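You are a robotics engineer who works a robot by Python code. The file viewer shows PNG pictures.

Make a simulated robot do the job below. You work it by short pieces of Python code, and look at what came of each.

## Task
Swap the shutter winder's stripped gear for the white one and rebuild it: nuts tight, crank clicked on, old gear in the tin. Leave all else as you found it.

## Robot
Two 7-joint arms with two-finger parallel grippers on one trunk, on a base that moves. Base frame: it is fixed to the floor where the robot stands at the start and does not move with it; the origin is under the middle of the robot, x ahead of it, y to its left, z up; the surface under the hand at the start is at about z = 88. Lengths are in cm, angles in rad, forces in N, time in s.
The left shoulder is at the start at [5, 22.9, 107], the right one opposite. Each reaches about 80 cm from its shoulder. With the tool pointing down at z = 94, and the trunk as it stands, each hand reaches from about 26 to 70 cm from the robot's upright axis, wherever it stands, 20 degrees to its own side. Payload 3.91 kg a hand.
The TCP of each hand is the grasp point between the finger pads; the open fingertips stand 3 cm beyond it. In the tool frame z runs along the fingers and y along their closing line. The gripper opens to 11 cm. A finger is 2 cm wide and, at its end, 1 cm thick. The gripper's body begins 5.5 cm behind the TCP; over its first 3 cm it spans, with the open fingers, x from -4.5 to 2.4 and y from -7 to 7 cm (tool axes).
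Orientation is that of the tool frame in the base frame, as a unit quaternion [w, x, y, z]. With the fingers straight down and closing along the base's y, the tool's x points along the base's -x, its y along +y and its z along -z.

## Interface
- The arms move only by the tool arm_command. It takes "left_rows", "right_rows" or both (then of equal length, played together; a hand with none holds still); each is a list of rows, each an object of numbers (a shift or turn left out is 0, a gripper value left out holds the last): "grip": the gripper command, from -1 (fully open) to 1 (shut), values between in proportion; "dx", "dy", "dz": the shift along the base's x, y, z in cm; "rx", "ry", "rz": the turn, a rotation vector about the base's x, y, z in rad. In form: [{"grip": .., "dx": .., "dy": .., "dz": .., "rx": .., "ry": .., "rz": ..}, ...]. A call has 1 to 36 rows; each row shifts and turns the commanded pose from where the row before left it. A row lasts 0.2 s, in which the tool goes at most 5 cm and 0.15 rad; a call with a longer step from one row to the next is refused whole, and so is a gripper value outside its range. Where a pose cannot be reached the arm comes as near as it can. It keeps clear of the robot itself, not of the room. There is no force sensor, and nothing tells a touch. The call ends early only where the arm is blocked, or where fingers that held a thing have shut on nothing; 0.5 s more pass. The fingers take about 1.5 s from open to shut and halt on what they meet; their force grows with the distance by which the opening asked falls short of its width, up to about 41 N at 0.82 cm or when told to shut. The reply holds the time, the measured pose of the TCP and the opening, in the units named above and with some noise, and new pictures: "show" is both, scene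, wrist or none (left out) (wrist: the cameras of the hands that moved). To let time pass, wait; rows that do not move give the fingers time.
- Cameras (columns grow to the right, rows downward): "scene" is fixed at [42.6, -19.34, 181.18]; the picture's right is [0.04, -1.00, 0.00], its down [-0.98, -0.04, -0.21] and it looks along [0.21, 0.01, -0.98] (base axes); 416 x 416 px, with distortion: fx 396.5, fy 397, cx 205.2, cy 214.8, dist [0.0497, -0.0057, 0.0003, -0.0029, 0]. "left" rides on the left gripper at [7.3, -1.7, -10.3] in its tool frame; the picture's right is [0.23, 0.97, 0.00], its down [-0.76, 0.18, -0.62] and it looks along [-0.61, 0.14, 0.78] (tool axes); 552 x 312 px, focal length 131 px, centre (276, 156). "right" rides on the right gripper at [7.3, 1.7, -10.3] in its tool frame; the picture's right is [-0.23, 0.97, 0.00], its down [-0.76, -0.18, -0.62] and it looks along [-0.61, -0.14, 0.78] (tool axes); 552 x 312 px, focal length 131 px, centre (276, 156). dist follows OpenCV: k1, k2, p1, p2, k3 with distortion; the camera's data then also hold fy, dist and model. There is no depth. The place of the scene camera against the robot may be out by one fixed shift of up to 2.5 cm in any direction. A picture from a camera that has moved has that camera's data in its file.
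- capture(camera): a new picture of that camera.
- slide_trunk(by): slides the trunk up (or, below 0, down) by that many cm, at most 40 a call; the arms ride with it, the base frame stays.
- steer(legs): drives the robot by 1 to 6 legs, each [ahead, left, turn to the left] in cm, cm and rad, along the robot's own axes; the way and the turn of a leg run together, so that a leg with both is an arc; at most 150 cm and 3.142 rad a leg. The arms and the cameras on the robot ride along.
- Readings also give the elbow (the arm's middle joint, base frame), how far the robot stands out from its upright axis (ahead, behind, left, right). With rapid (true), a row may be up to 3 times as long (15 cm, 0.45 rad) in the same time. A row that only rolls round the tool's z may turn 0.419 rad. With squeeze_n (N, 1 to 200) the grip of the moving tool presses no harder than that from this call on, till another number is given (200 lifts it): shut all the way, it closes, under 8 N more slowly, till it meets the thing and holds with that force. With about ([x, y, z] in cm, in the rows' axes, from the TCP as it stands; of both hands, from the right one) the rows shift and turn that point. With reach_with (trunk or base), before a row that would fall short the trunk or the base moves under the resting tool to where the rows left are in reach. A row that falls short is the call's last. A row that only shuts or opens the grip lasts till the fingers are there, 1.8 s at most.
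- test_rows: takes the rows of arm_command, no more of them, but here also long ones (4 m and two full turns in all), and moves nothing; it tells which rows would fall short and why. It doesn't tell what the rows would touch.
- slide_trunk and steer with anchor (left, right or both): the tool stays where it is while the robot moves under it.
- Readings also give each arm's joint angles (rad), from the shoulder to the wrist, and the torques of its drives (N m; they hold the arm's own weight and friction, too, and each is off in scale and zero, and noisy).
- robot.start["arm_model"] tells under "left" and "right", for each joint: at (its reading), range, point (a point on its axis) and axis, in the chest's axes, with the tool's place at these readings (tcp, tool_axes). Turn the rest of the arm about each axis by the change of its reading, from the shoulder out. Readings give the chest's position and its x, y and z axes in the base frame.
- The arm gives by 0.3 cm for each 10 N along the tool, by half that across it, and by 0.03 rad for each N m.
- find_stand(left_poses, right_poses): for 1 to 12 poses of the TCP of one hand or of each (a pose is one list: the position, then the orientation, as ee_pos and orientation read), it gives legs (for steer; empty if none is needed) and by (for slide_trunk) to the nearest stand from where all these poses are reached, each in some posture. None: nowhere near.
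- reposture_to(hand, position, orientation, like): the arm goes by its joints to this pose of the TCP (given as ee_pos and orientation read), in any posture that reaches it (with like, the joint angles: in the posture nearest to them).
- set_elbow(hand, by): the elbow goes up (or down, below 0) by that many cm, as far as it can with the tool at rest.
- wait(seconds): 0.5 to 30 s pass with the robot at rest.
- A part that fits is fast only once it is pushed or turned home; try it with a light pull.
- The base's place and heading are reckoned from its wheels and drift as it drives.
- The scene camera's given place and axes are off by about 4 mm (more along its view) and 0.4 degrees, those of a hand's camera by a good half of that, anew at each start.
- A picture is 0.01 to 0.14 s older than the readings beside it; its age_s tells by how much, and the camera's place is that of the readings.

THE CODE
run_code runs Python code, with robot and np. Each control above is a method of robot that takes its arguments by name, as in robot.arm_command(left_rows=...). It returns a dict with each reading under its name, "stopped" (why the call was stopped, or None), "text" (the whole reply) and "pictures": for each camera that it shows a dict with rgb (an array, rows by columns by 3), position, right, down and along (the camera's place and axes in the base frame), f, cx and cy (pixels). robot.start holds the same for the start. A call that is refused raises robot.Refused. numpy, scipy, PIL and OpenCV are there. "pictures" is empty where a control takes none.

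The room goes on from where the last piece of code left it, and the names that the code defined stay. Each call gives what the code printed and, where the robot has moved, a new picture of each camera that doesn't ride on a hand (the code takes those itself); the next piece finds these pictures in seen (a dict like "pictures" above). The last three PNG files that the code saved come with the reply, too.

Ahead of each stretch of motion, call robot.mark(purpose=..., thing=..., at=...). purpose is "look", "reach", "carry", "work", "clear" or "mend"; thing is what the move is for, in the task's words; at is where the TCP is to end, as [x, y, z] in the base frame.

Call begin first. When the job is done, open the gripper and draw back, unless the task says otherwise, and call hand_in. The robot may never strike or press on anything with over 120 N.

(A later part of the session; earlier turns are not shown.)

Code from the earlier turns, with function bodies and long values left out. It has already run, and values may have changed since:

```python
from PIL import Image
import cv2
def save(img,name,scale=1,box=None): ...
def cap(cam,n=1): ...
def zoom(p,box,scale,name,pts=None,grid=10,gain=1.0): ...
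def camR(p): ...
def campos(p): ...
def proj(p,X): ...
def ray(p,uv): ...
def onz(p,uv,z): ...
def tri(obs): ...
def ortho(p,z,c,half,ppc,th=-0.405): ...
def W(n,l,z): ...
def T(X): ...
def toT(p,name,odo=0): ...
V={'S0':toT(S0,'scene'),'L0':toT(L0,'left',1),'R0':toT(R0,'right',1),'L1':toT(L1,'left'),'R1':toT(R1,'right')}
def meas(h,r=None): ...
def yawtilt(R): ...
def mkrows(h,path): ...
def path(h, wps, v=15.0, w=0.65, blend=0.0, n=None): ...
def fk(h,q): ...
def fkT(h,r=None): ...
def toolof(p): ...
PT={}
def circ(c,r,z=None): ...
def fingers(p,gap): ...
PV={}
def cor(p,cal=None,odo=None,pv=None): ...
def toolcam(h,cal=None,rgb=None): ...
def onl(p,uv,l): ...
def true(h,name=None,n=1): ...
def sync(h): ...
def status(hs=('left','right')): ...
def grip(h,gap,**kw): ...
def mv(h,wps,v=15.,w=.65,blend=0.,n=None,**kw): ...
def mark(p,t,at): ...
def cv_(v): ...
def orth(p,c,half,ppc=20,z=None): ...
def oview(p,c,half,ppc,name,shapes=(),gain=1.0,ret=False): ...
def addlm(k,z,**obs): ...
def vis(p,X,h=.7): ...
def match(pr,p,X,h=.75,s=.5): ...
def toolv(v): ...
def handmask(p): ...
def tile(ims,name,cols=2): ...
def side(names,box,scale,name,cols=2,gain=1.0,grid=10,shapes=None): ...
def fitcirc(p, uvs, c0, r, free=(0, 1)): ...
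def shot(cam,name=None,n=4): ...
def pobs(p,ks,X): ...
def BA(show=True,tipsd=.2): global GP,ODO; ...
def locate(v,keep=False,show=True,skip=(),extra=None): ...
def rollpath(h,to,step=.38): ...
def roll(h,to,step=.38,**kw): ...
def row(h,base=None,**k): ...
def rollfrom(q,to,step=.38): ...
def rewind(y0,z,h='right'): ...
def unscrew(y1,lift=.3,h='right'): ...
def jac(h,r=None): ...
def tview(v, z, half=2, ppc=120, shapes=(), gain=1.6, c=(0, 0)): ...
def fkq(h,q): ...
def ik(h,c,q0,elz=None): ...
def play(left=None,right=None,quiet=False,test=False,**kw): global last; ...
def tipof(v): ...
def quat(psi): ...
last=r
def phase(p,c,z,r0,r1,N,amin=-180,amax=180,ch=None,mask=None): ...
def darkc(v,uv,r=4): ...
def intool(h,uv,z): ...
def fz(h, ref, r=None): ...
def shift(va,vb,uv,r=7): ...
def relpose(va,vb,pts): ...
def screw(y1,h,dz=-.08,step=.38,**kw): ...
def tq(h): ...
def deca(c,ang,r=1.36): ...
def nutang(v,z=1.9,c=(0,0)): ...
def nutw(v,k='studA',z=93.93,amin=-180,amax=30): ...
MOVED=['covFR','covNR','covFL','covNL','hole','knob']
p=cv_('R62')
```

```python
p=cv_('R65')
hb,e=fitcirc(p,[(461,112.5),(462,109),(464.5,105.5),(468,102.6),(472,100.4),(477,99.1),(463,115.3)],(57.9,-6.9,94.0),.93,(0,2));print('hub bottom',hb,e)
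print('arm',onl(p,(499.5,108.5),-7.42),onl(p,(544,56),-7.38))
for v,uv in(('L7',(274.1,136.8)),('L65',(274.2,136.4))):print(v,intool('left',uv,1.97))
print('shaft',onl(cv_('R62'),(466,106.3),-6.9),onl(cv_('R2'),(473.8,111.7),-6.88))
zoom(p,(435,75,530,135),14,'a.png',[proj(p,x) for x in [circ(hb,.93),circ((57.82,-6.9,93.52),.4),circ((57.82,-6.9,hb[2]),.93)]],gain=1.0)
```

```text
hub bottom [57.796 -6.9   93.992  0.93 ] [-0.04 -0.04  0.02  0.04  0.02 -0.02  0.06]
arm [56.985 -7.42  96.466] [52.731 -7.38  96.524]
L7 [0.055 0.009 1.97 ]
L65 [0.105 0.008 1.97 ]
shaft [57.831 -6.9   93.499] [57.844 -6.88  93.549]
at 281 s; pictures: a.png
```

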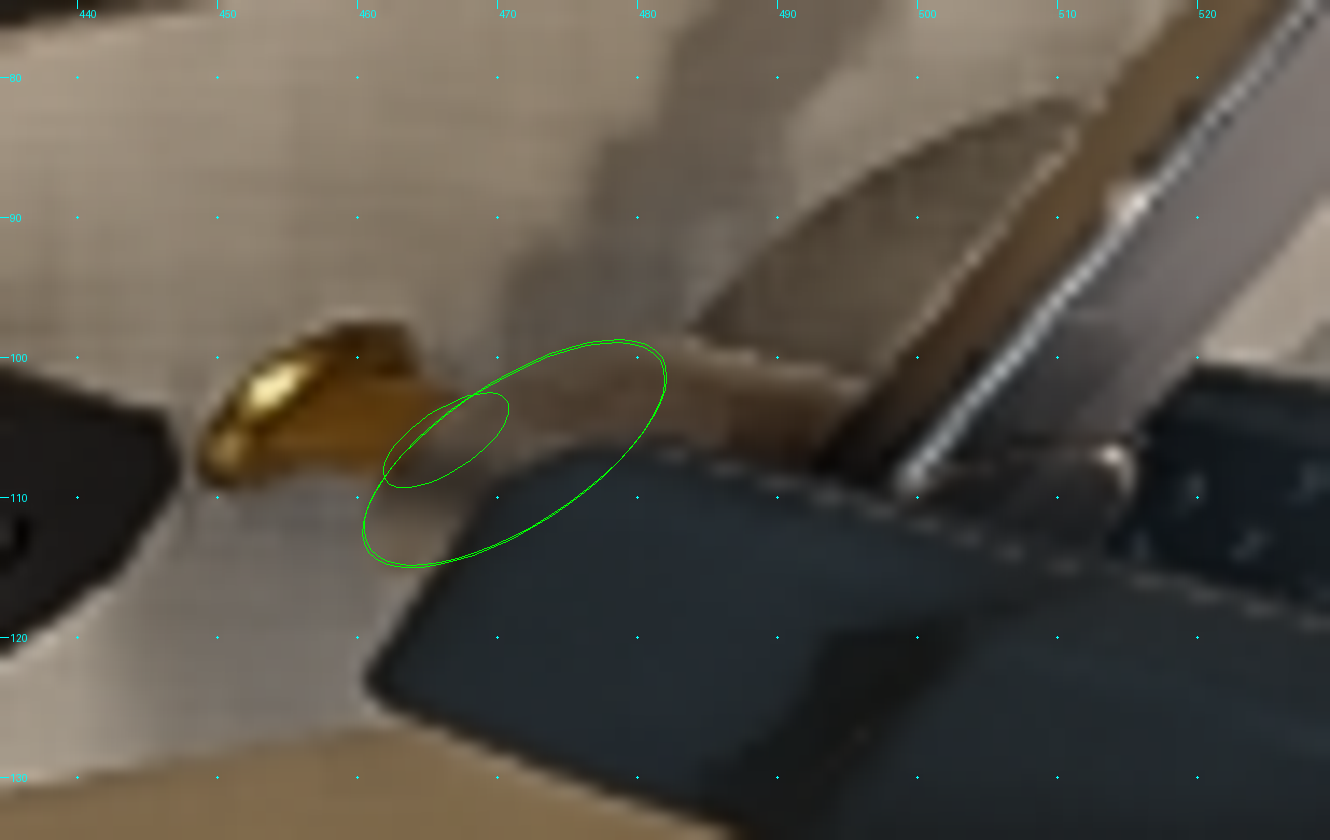

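```python
refC=[13.7,1.05,6.2,-1.4,.1,0,0]
mark('work','crank',(57.83,-6.9,97.0))
mv('left',[(57.93,-6.8,98.4),(None,None,97.7)],v=1.3);f=fz('left',refC);print('force',f);shot('left','L66');shot('right','R66');locate('L66')
if f[2]<5:
    mv('left',[(None,None,97.15)],v=1.2,quiet=True);f=fz('left',refC);print('force',f);shot('left','L67');shot('right','R67');locate('L67')
    mv('left',[(None,None,96.6)],v=1.2,quiet=True);f=fz('left',refC);print('force',f);shot('left','L68');shot('right','R68');locate('L68');locate('L4')
    side(['R66','R67','R68'],(425,70,525,130),7,'a.png',gain=1.3)
    side(['L4','L68'],(215,25,385,175),4.3,'b.png')
```

```text
left cmd [57.93  -6.8   97.7   -0.012  0.   ] true [57.865 -6.861 97.372 -0.01 ] err [-0.065 -0.061 -0.328  0.002] tilt [-0.003  0.002] gap 1.88 
   q [1.778, -0.164, -1.517, 1.211, -1.384, 1.663, -1.745] tau [14.06, 1.64, 6.19, -1.03, 0.03, -0.07, 0.0]
t 282.5 stopped None
force [-0.444 -0.083 -0.586]
L66 10 lm {'covNL': [-0.1, -1.0], 'covNR': [-0.9, -0.3], 'frFR': [-0.4, 1.2], 'frNL': [0.6, 0.2], 'frNR': [1.3, 0.4]} pv [-0.096  0.067 -0.117] -> tip [57.877 -6.945 97.512 -0.009] tip-cmd [-0.053 -0.145 -0.188  0.003]
force [-0.559  0.134  3.366]
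L67 10 lm {'covNL': [0.2, -1.1], 'covNR': [-1.0, -0.2], 'frFR': [-0.2, 0.8], 'frNR': [1.6, 0.2]} pv [-0.116 -0.027 -0.077] -> tip [57.887 -6.941 97.237 -0.009] tip-cmd [-0.043 -0.141  0.087  0.003]
force [ 0.019  0.529 13.318]
L68 9 lm {'covNL': [0.1, -1.1], 'covNR': [-0.8, -0.4], 'frFR': [-0.5, 1.0], 'frNR': [2.0, 0.4]} pv [-0.119 -0.122 -0.104] -> tip [57.87  -6.904 97.182 -0.009] tip-cmd [-0.06  -0.104  0.582  0.003]
L4 8 lm {} pv [-0.064 -0.076 -0.16 ] -> tip [57.799 -6.935 96.997 -0.002] tip-cmd [0. 0. 0. 0.]
at 284 s; pictures: scene, a.png, b.png
```

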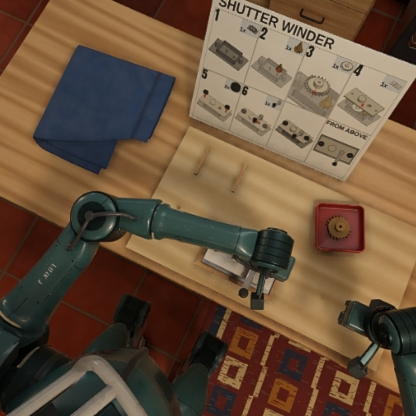

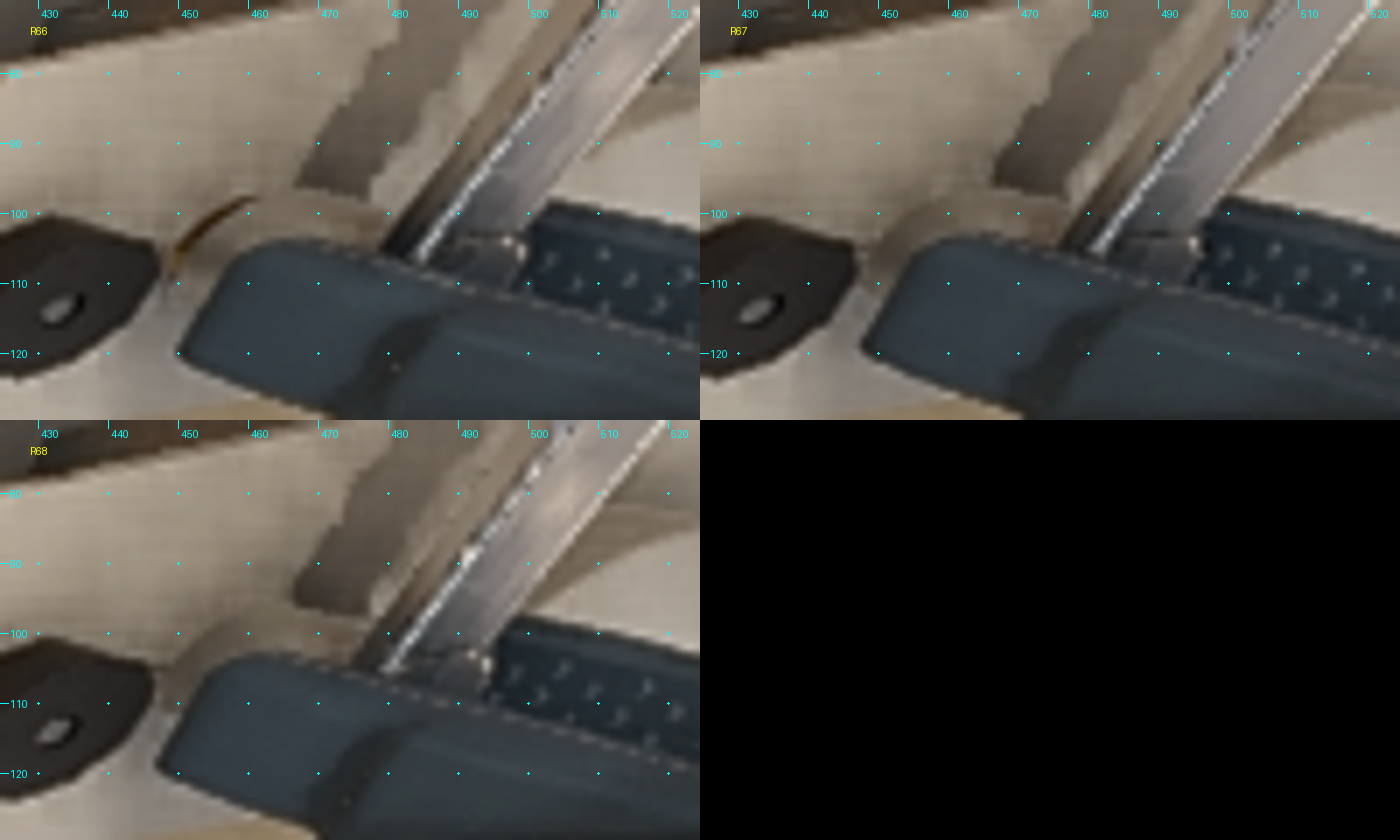

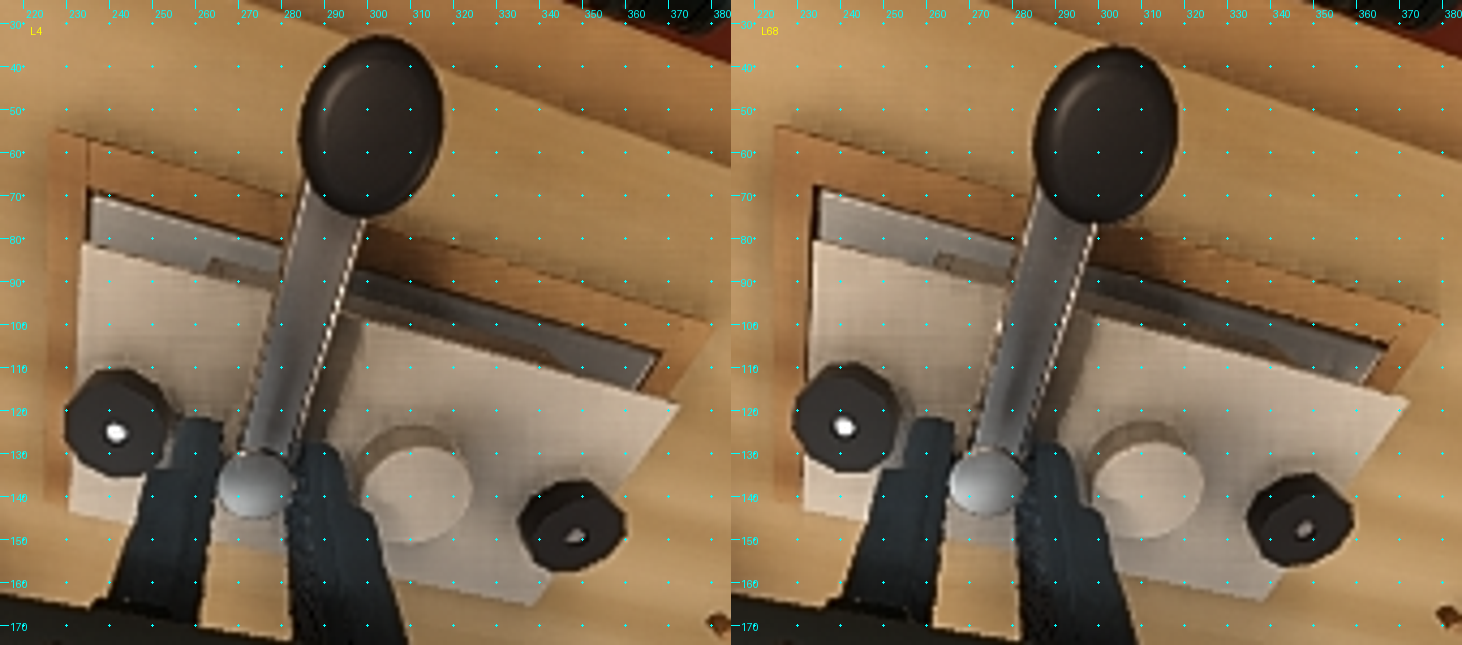

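```python
def dzR(va,vb,uv=(481,104),r=5,l=-7.42):
    p=cv_('R62');d=shift(va,vb,uv,r)[0];return onl(p,np.array(uv)+d,l)-onl(p,uv,l)
print('orig',onl(cv_('R2'),(490,109),-7.42),'now',onl(cv_('R62'),(479.5,105),-7.42))
mv('left',[(None,None,96.1)],v=1.2,quiet=True);f=fz('left',refC);print('force',f);shot('left','L69');shot('right','R69');locate('L69');print(last['left_joint angles'])
for a,b in(('R66','R67'),('R67','R68'),('R68','R69')):print(a,b,dzR(a,b,(484,102),7),dzR(a,b,(450,118),5,-9))
side(['R68','R69'],(425,70,525,130),7,'a.png',gain=1.3)
side(['L68','L69'],(215,25,385,175),4.3,'b.png')
```

```text
orig [56.848 -7.42  95.038] now [57.1   -7.42  94.914]
force [ 1.667  1.93  24.209]
L69 10 lm {'covNL': [-0.1, -1.1], 'covNR': [-1.0, -0.4], 'frFR': [-0.6, 0.9], 'frNR': [1.2, 0.4]} pv [-0.096 -0.12  -0.099] -> tip [57.859 -6.885 97.172 -0.009] tip-cmd [-0.071 -0.085  1.072  0.003]
[1.77, -0.159, -1.522, 1.22, -1.393, 1.653, -1.74]
R66 R67 [ 0.028  0.    -0.267] [-0.022  0.    -0.171]
R67 R68 [-0.027  0.    -0.076] [-0.026  0.    -0.059]
R68 R69 [ 0.041  0.    -0.02 ] [ 0.02   0.    -0.024]
at 285 s; pictures: scene, a.png, b.png
```

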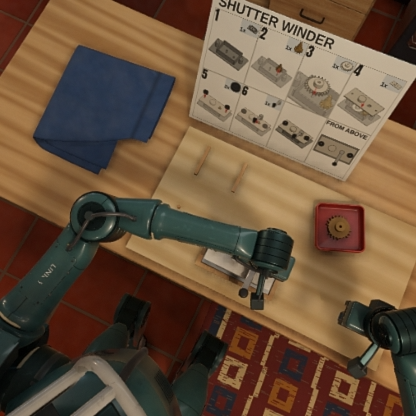

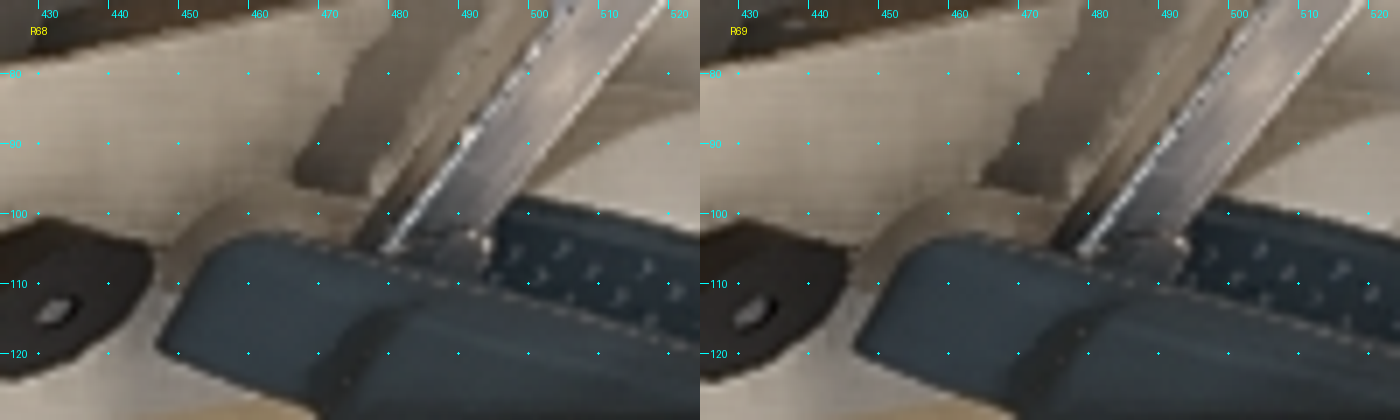

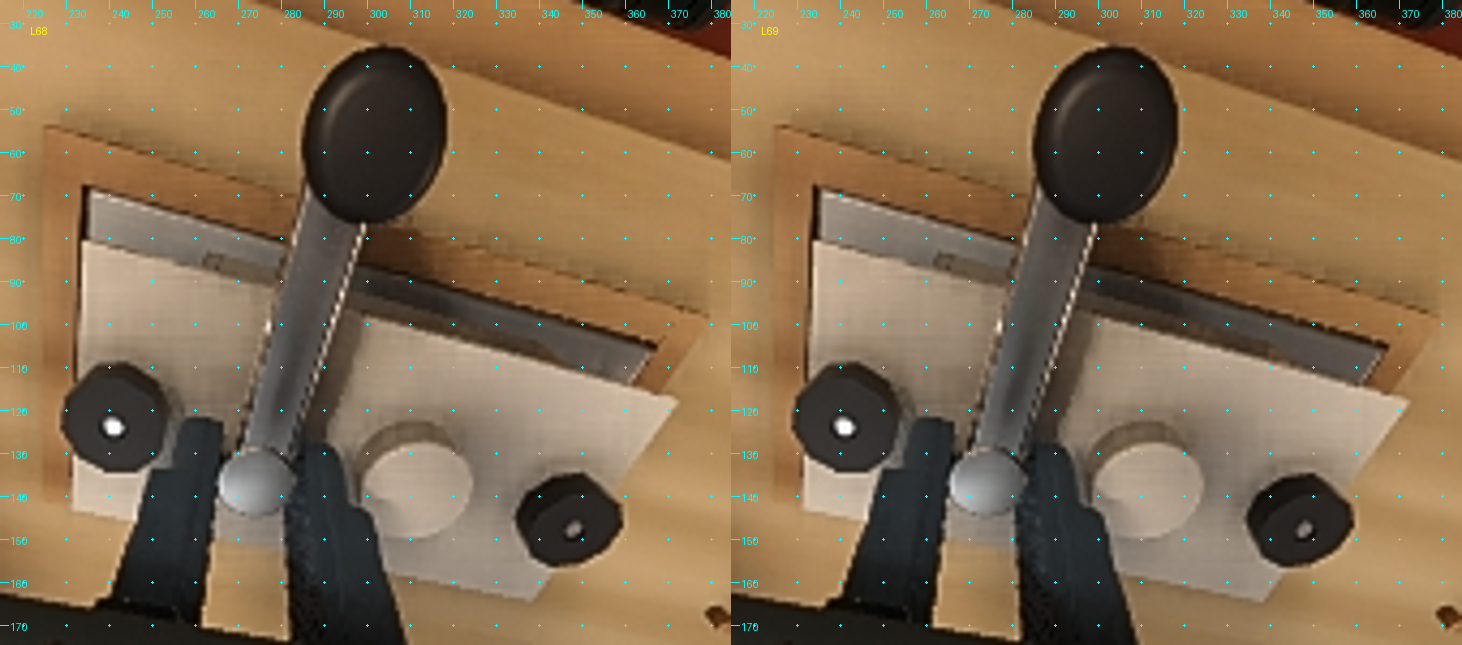

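```python
for v in('R4','R5','R6','R7'):PV[v]=np.zeros(6);V[v].update({k:V['R2'][k] for k in('position','right','down','along')});PV[v]=PV['R2']
side(['R4','R5','R6','R7'],(445,92,500,128),13,'a.png',gain=1.4)
```

```text
at 285 s; pictures: a.png
```

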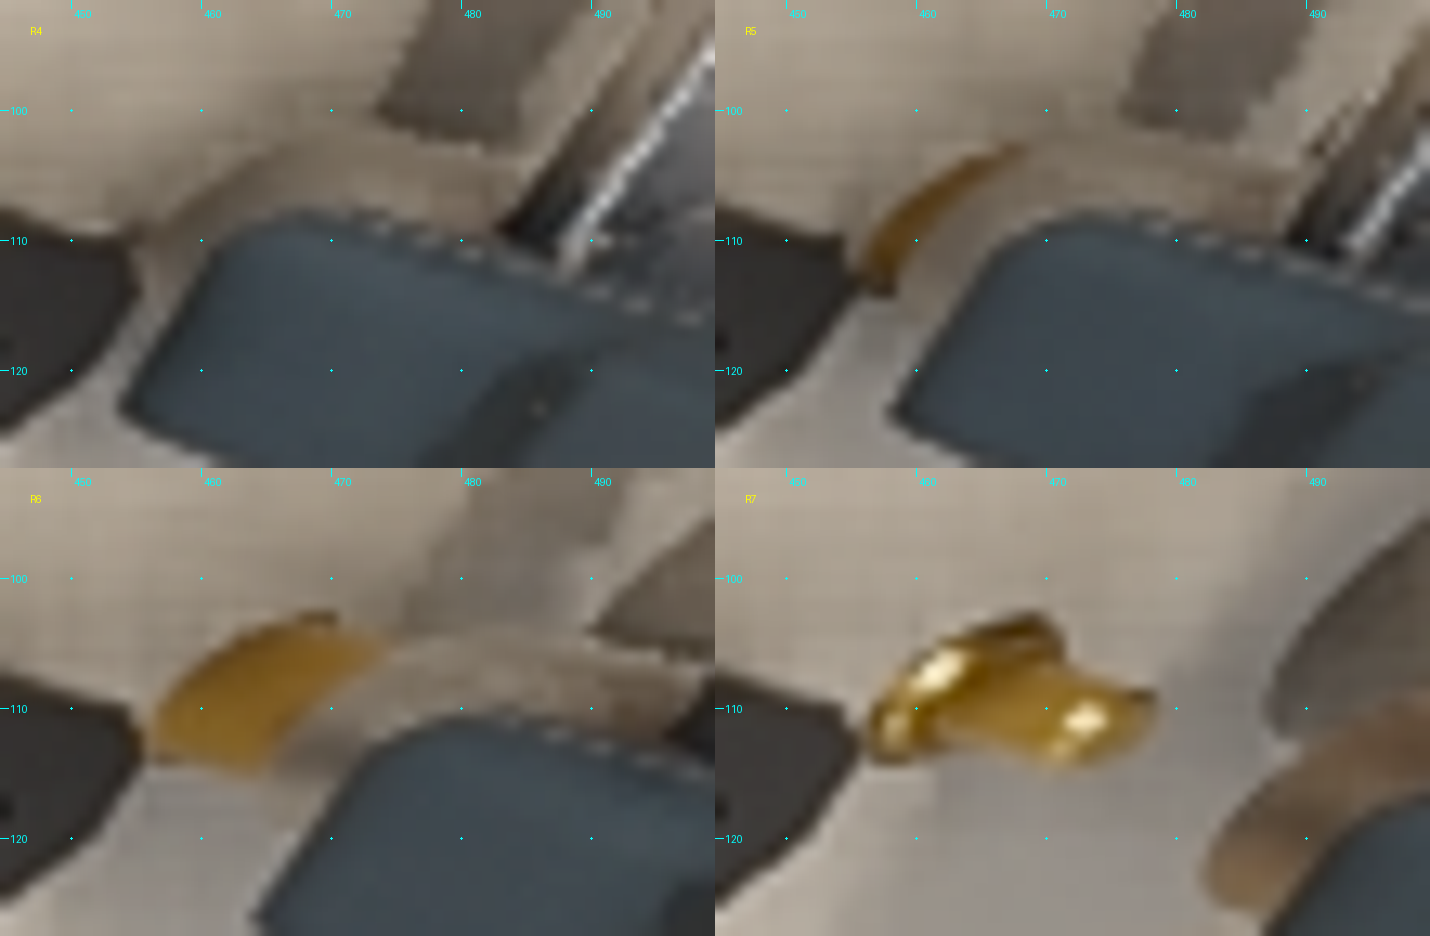

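```python
mv('left',[(None,None,98.15)],v=2.5,quiet=True);f=fz('left',refC);print('force',f);shot('left','L70');shot('right','R70',8);locate('L70')
zoom(V['R70'],(437,87,492,123),13,'/tmp/x.bmp',gain=1.4);a=Image.open('/tmp/x.bmp').copy();zoom(V['R6'],(445,92,500,128),13,'/tmp/x.bmp',gain=1.4);b=Image.open('/tmp/x.bmp').copy();zoom(V['R65'],(437,87,492,123),13,'/tmp/x.bmp',gain=1.4);c=Image.open('/tmp/x.bmp').copy();tile([a,b,c],'a.png')
```

```text
force [ 0.238  0.059 -1.536]
L70 10 lm {'covNL': [-0.1, -1.0], 'covNR': [-0.6, 0.1], 'frFR': [-0.8, 0.2], 'frNR': [2.0, 0.3]} pv [-0.069  0.053 -0.01 ] -> tip [57.859 -6.913 98.09  -0.009] tip-cmd [-0.071 -0.113 -0.06   0.003]
at 287 s; pictures: scene, a.png
```

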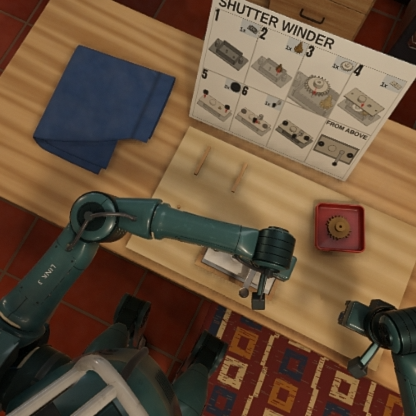

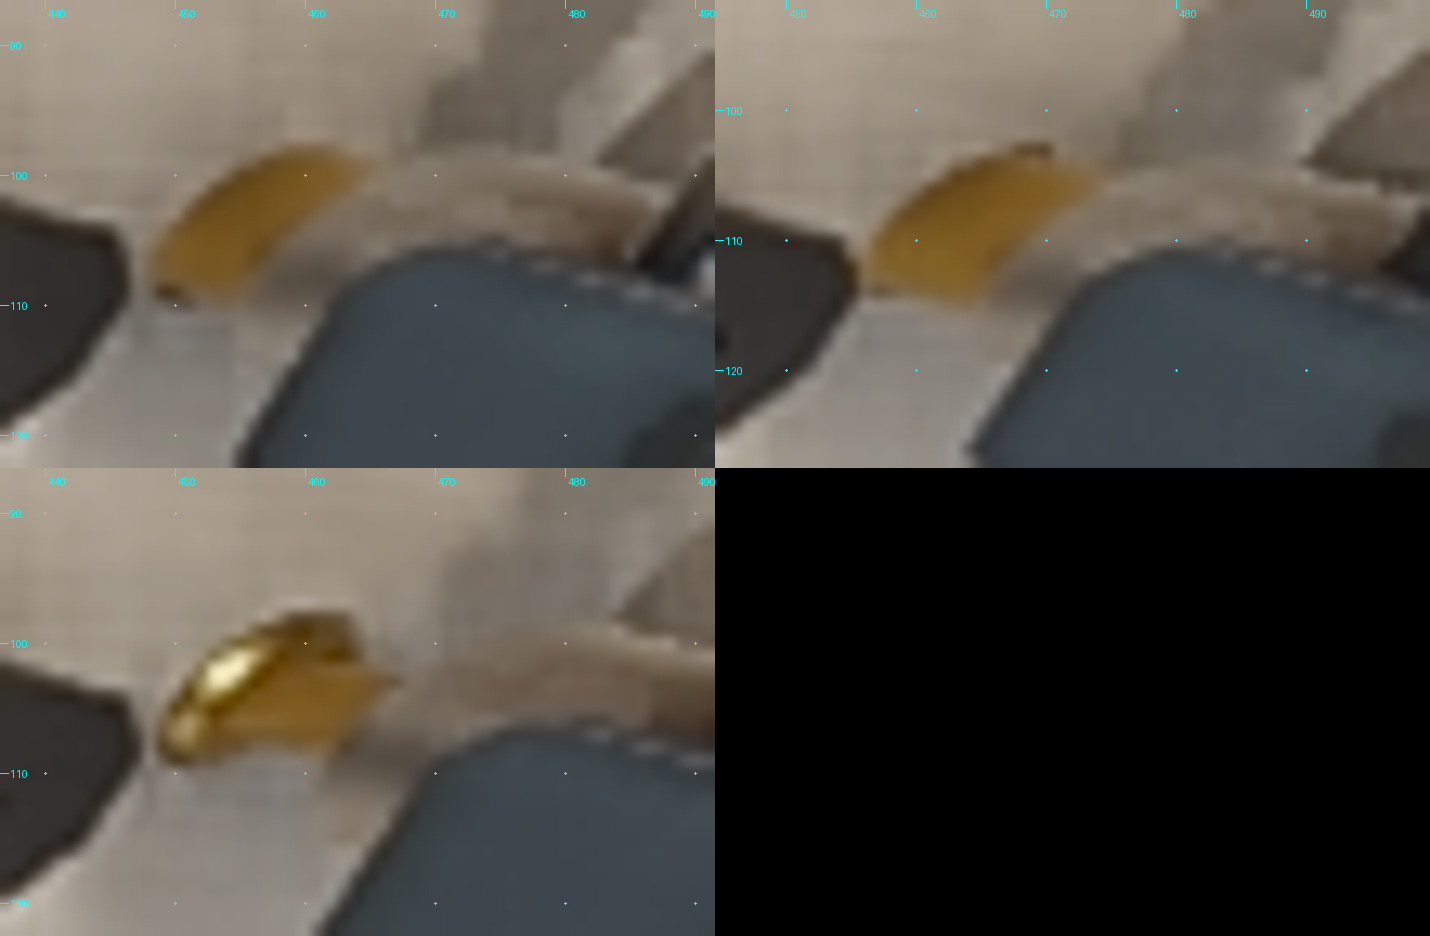

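```python
mv('left',[(None,None,96.8)],v=2,quiet=True);f=fz('left',refC);print('force',f);shot('left','L71');shot('right','R71');t=locate('L71')
print(dzR('R68','R71',(484,102),7))
assert t[2]<97.3
mark('clear','crank',(53,12,106))
a=row('left',z=97.25);play(left=[a,row('left',a,g=2.7)],quiet=True)
pl=path('left',[(None,None,101.5,None,3.2),(57,-3,104.5,0,6),(53,13,106,0,11)],v=[8,12,16],blend=.12)
pr=path('right',[(53,-33,102.5,0,11)],v=4,n=len(pl))
play(pl,pr)
shot('left','L72',8);shot('right','R72',8);shot('scene','S72',8);locate('L72',skip=MOVED);locate('R72',skip=MOVED)
side(['S0','S72'],(20,20,400,330),1.95,'a.png',grid=0)
zoom(V['L72'],(40,20,330,200),5,'b.png',grid=0)
zoom(V['R72'],(370,10,552,160),7,'c.png')
```

```text
force [-0.678  0.018  6.838]
L71 9 lm {'covNL': [0.1, -1.0], 'covNR': [-0.7, -0.1], 'frFR': [-0.4, 0.7], 'frNR': [1.1, 0.4]} pv [-0.034  0.121 -0.191] -> tip [57.83  -6.911 97.172 -0.01 ] tip-cmd [-0.1   -0.111  0.372  0.002]
[ 0.01   0.    -0.007]
left cmd [ 53.  13. 106.   0.  11.] true [ 52.875  13.05  105.844  -0.   ] err [-0.125  0.05  -0.156 -0.   ] tilt [0.    0.002] gap 10.94 
   q [1.934, 0.476, -1.395, 1.855, -1.155, 1.796, -1.669] tau [11.58, -0.58, 5.44, -2.41, 0.12, 0.1, 0.15]
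right cmd [ 53.  -33.  102.5   0.   11. ] true [ 53.099 -33.072 102.615   0.002] err [ 0.099 -0.072  0.115  0.002] tilt [-0.006  0.003] gap 10.93 
   q [1.974, 1.351, -1.552, 1.876, 1.794, -1.937, 0.552] tau [9.84, -3.8, 8.72, -1.46, 0.05, -0.02, -0.09]
t 291.3 stopped None
L72 2 lm {} pv [-0.023  0.081  0.012] -> tip [ 52.966  13.043 105.894  -0.001] tip-cmd [-0.034  0.043 -0.106 -0.001]
R72 4 lm {} pv [ 0.01  -0.057  0.041] -> tip [ 53.085 -33.068 102.55    0.002] tip-cmd [ 0.085 -0.068  0.05   0.002]
at 291 s; pictures: scene, a.png, b.png, c.png
```

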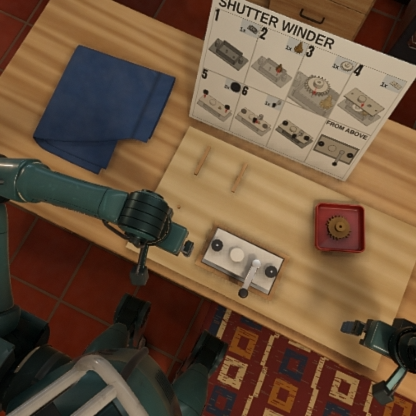

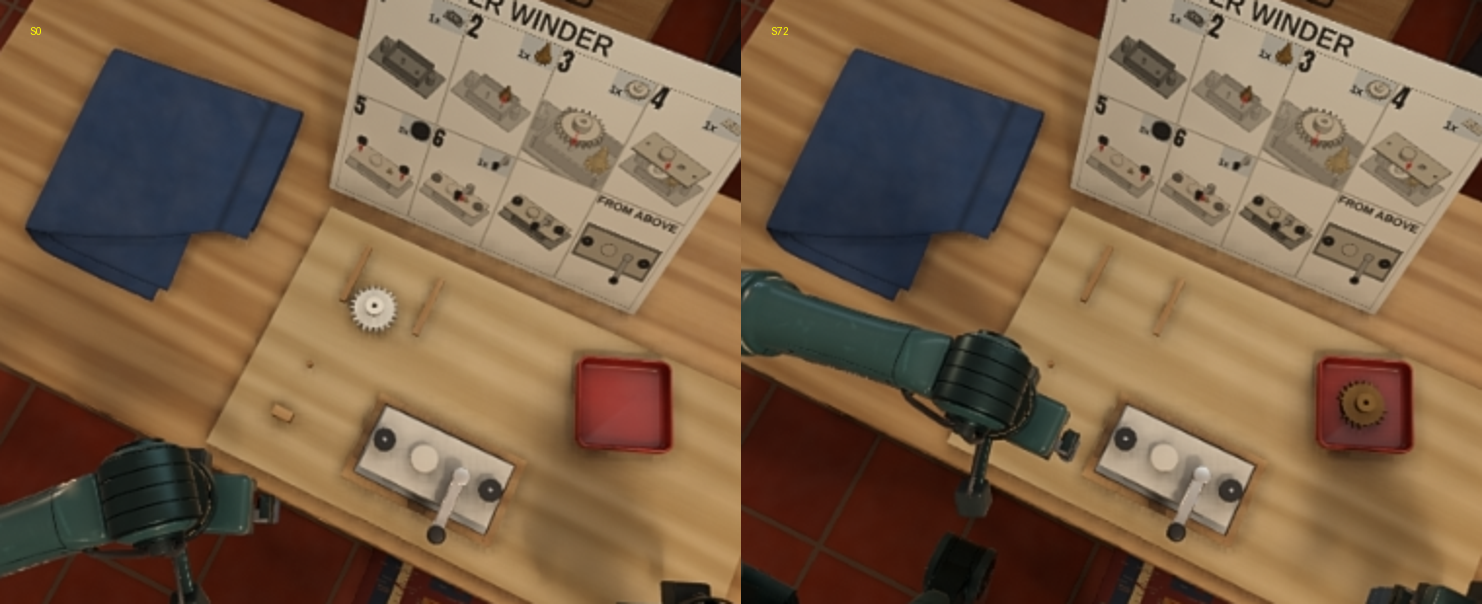

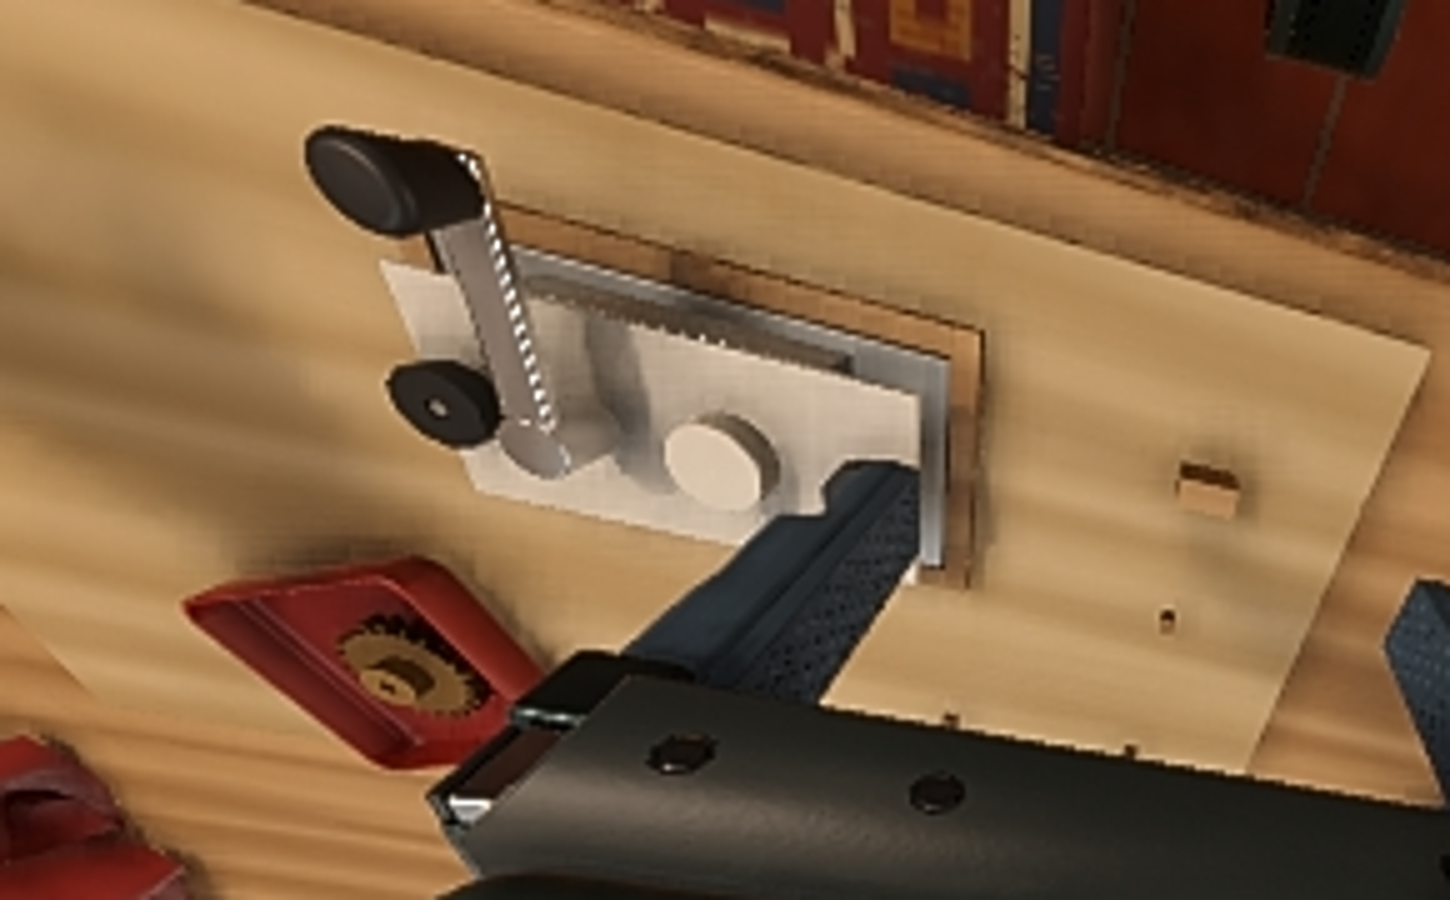

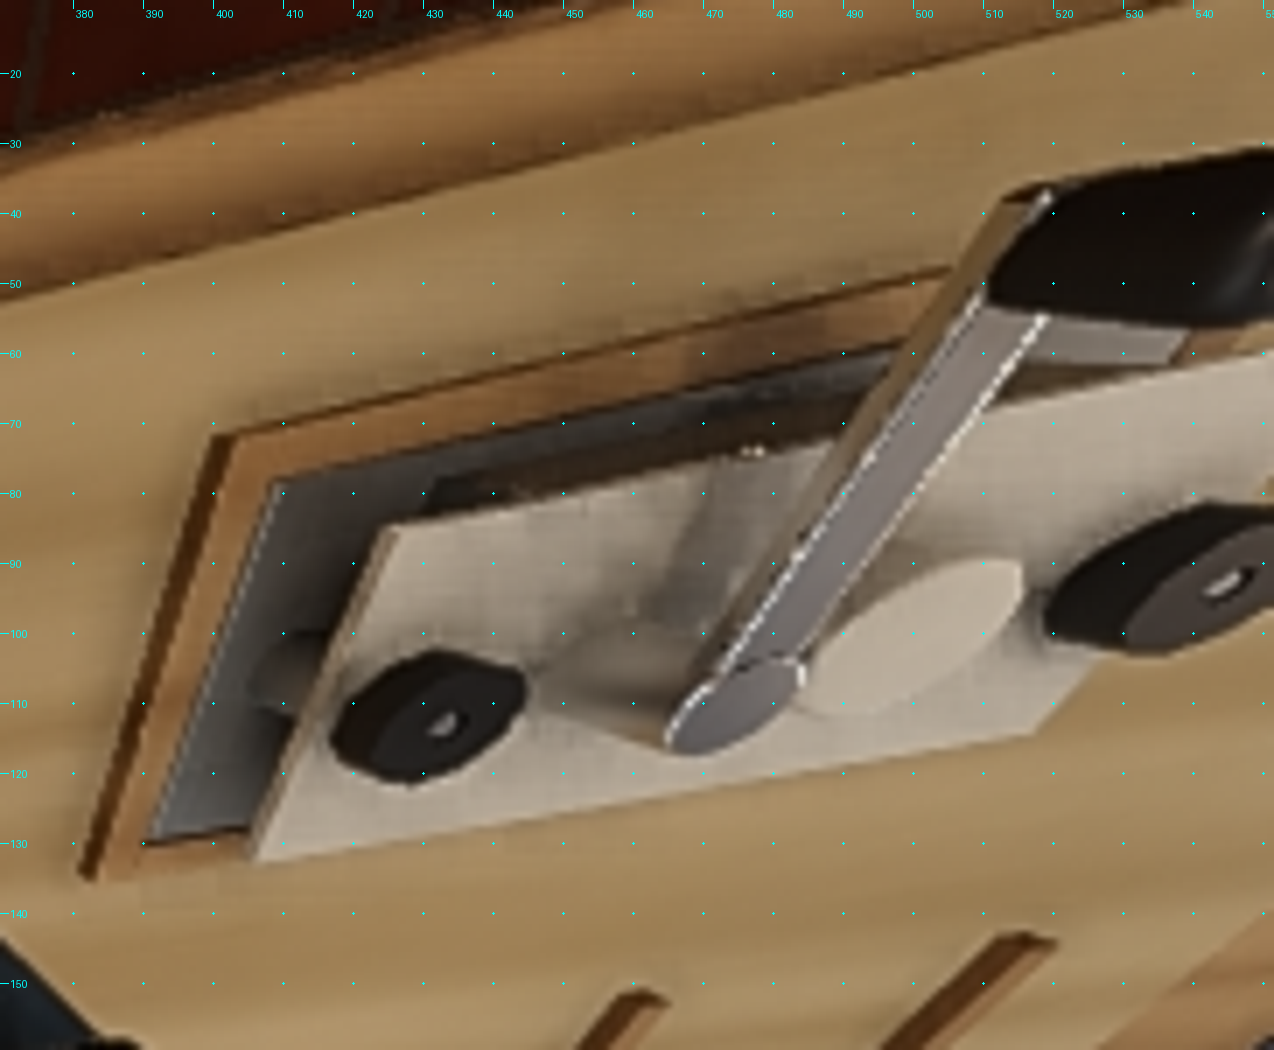

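```python
for k,a,b in[('hub',(146.5,109.2),(474.7,110.2)),('studB',(127,101),(433.3,112.9)),('covFR',(134.4,117.4),(406.3,132.8)),('covNR',(115.4,71.4),(426.6,84.6)),('knob',(182,112.6),(500,100.5))]:
    print(k,tri([(cv_('L72'),a),(cv_('R72'),b)])[0],'at start',PT[k])
print('studA',onl(cv_('R72'),(544.8,92.8),2.6),PT['studA'])
side(['S0','S72'],(190,215,295,310),7,'a.png')
```

```text
hub [57.746 -6.78  95.078] at start [57.689 -6.918 95.125]
studB [ 57.736 -10.561  93.742] at start [ 57.822 -10.587  93.811]
covFR [ 61.499 -11.921  92.38 ] at start [ 61.616 -12.039  92.383]
covNR [ 53.938 -11.766  92.244] at start [ 53.996 -11.997  92.318]
knob [57.873 -2.303 93.64 ] at start [57.945 -2.375 93.697]
studA [58.035  2.6   93.773] [58.013  2.594 93.799]
at 291 s; pictures: a.png
```

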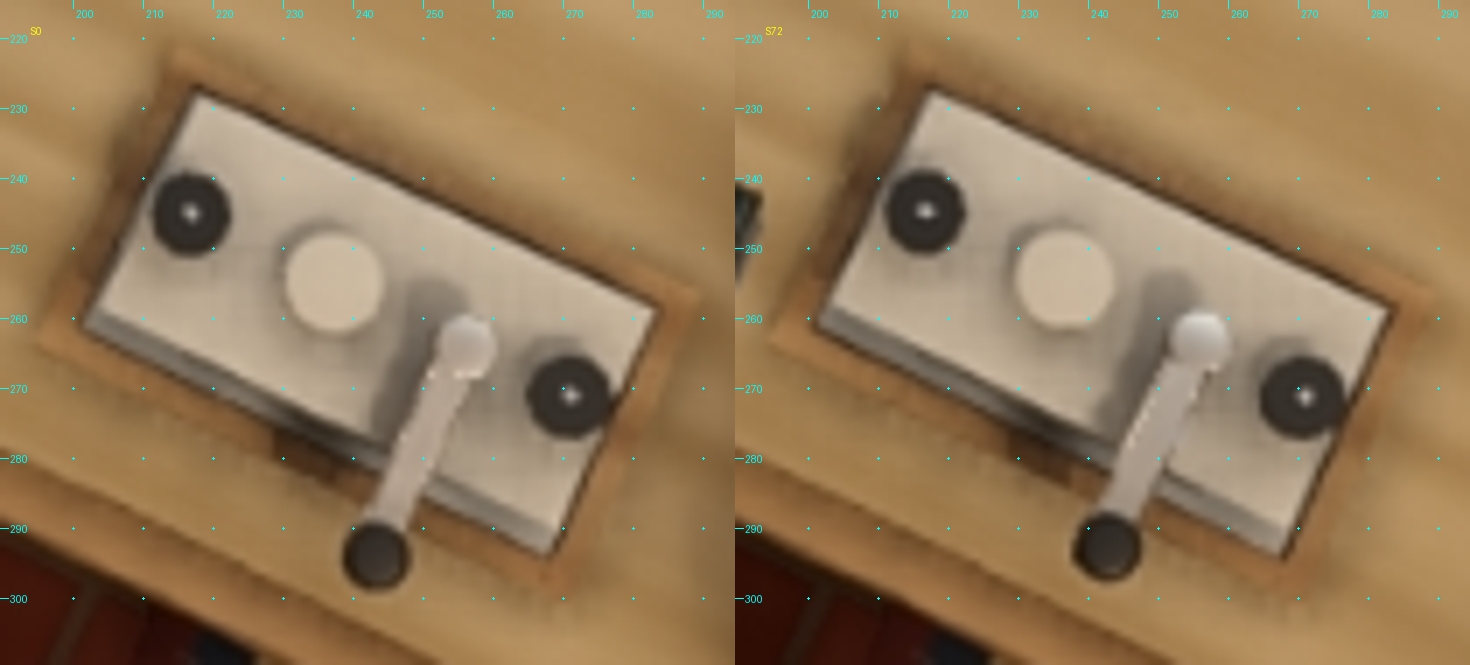

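Request:
hand_in()

```text
Handed in.
```

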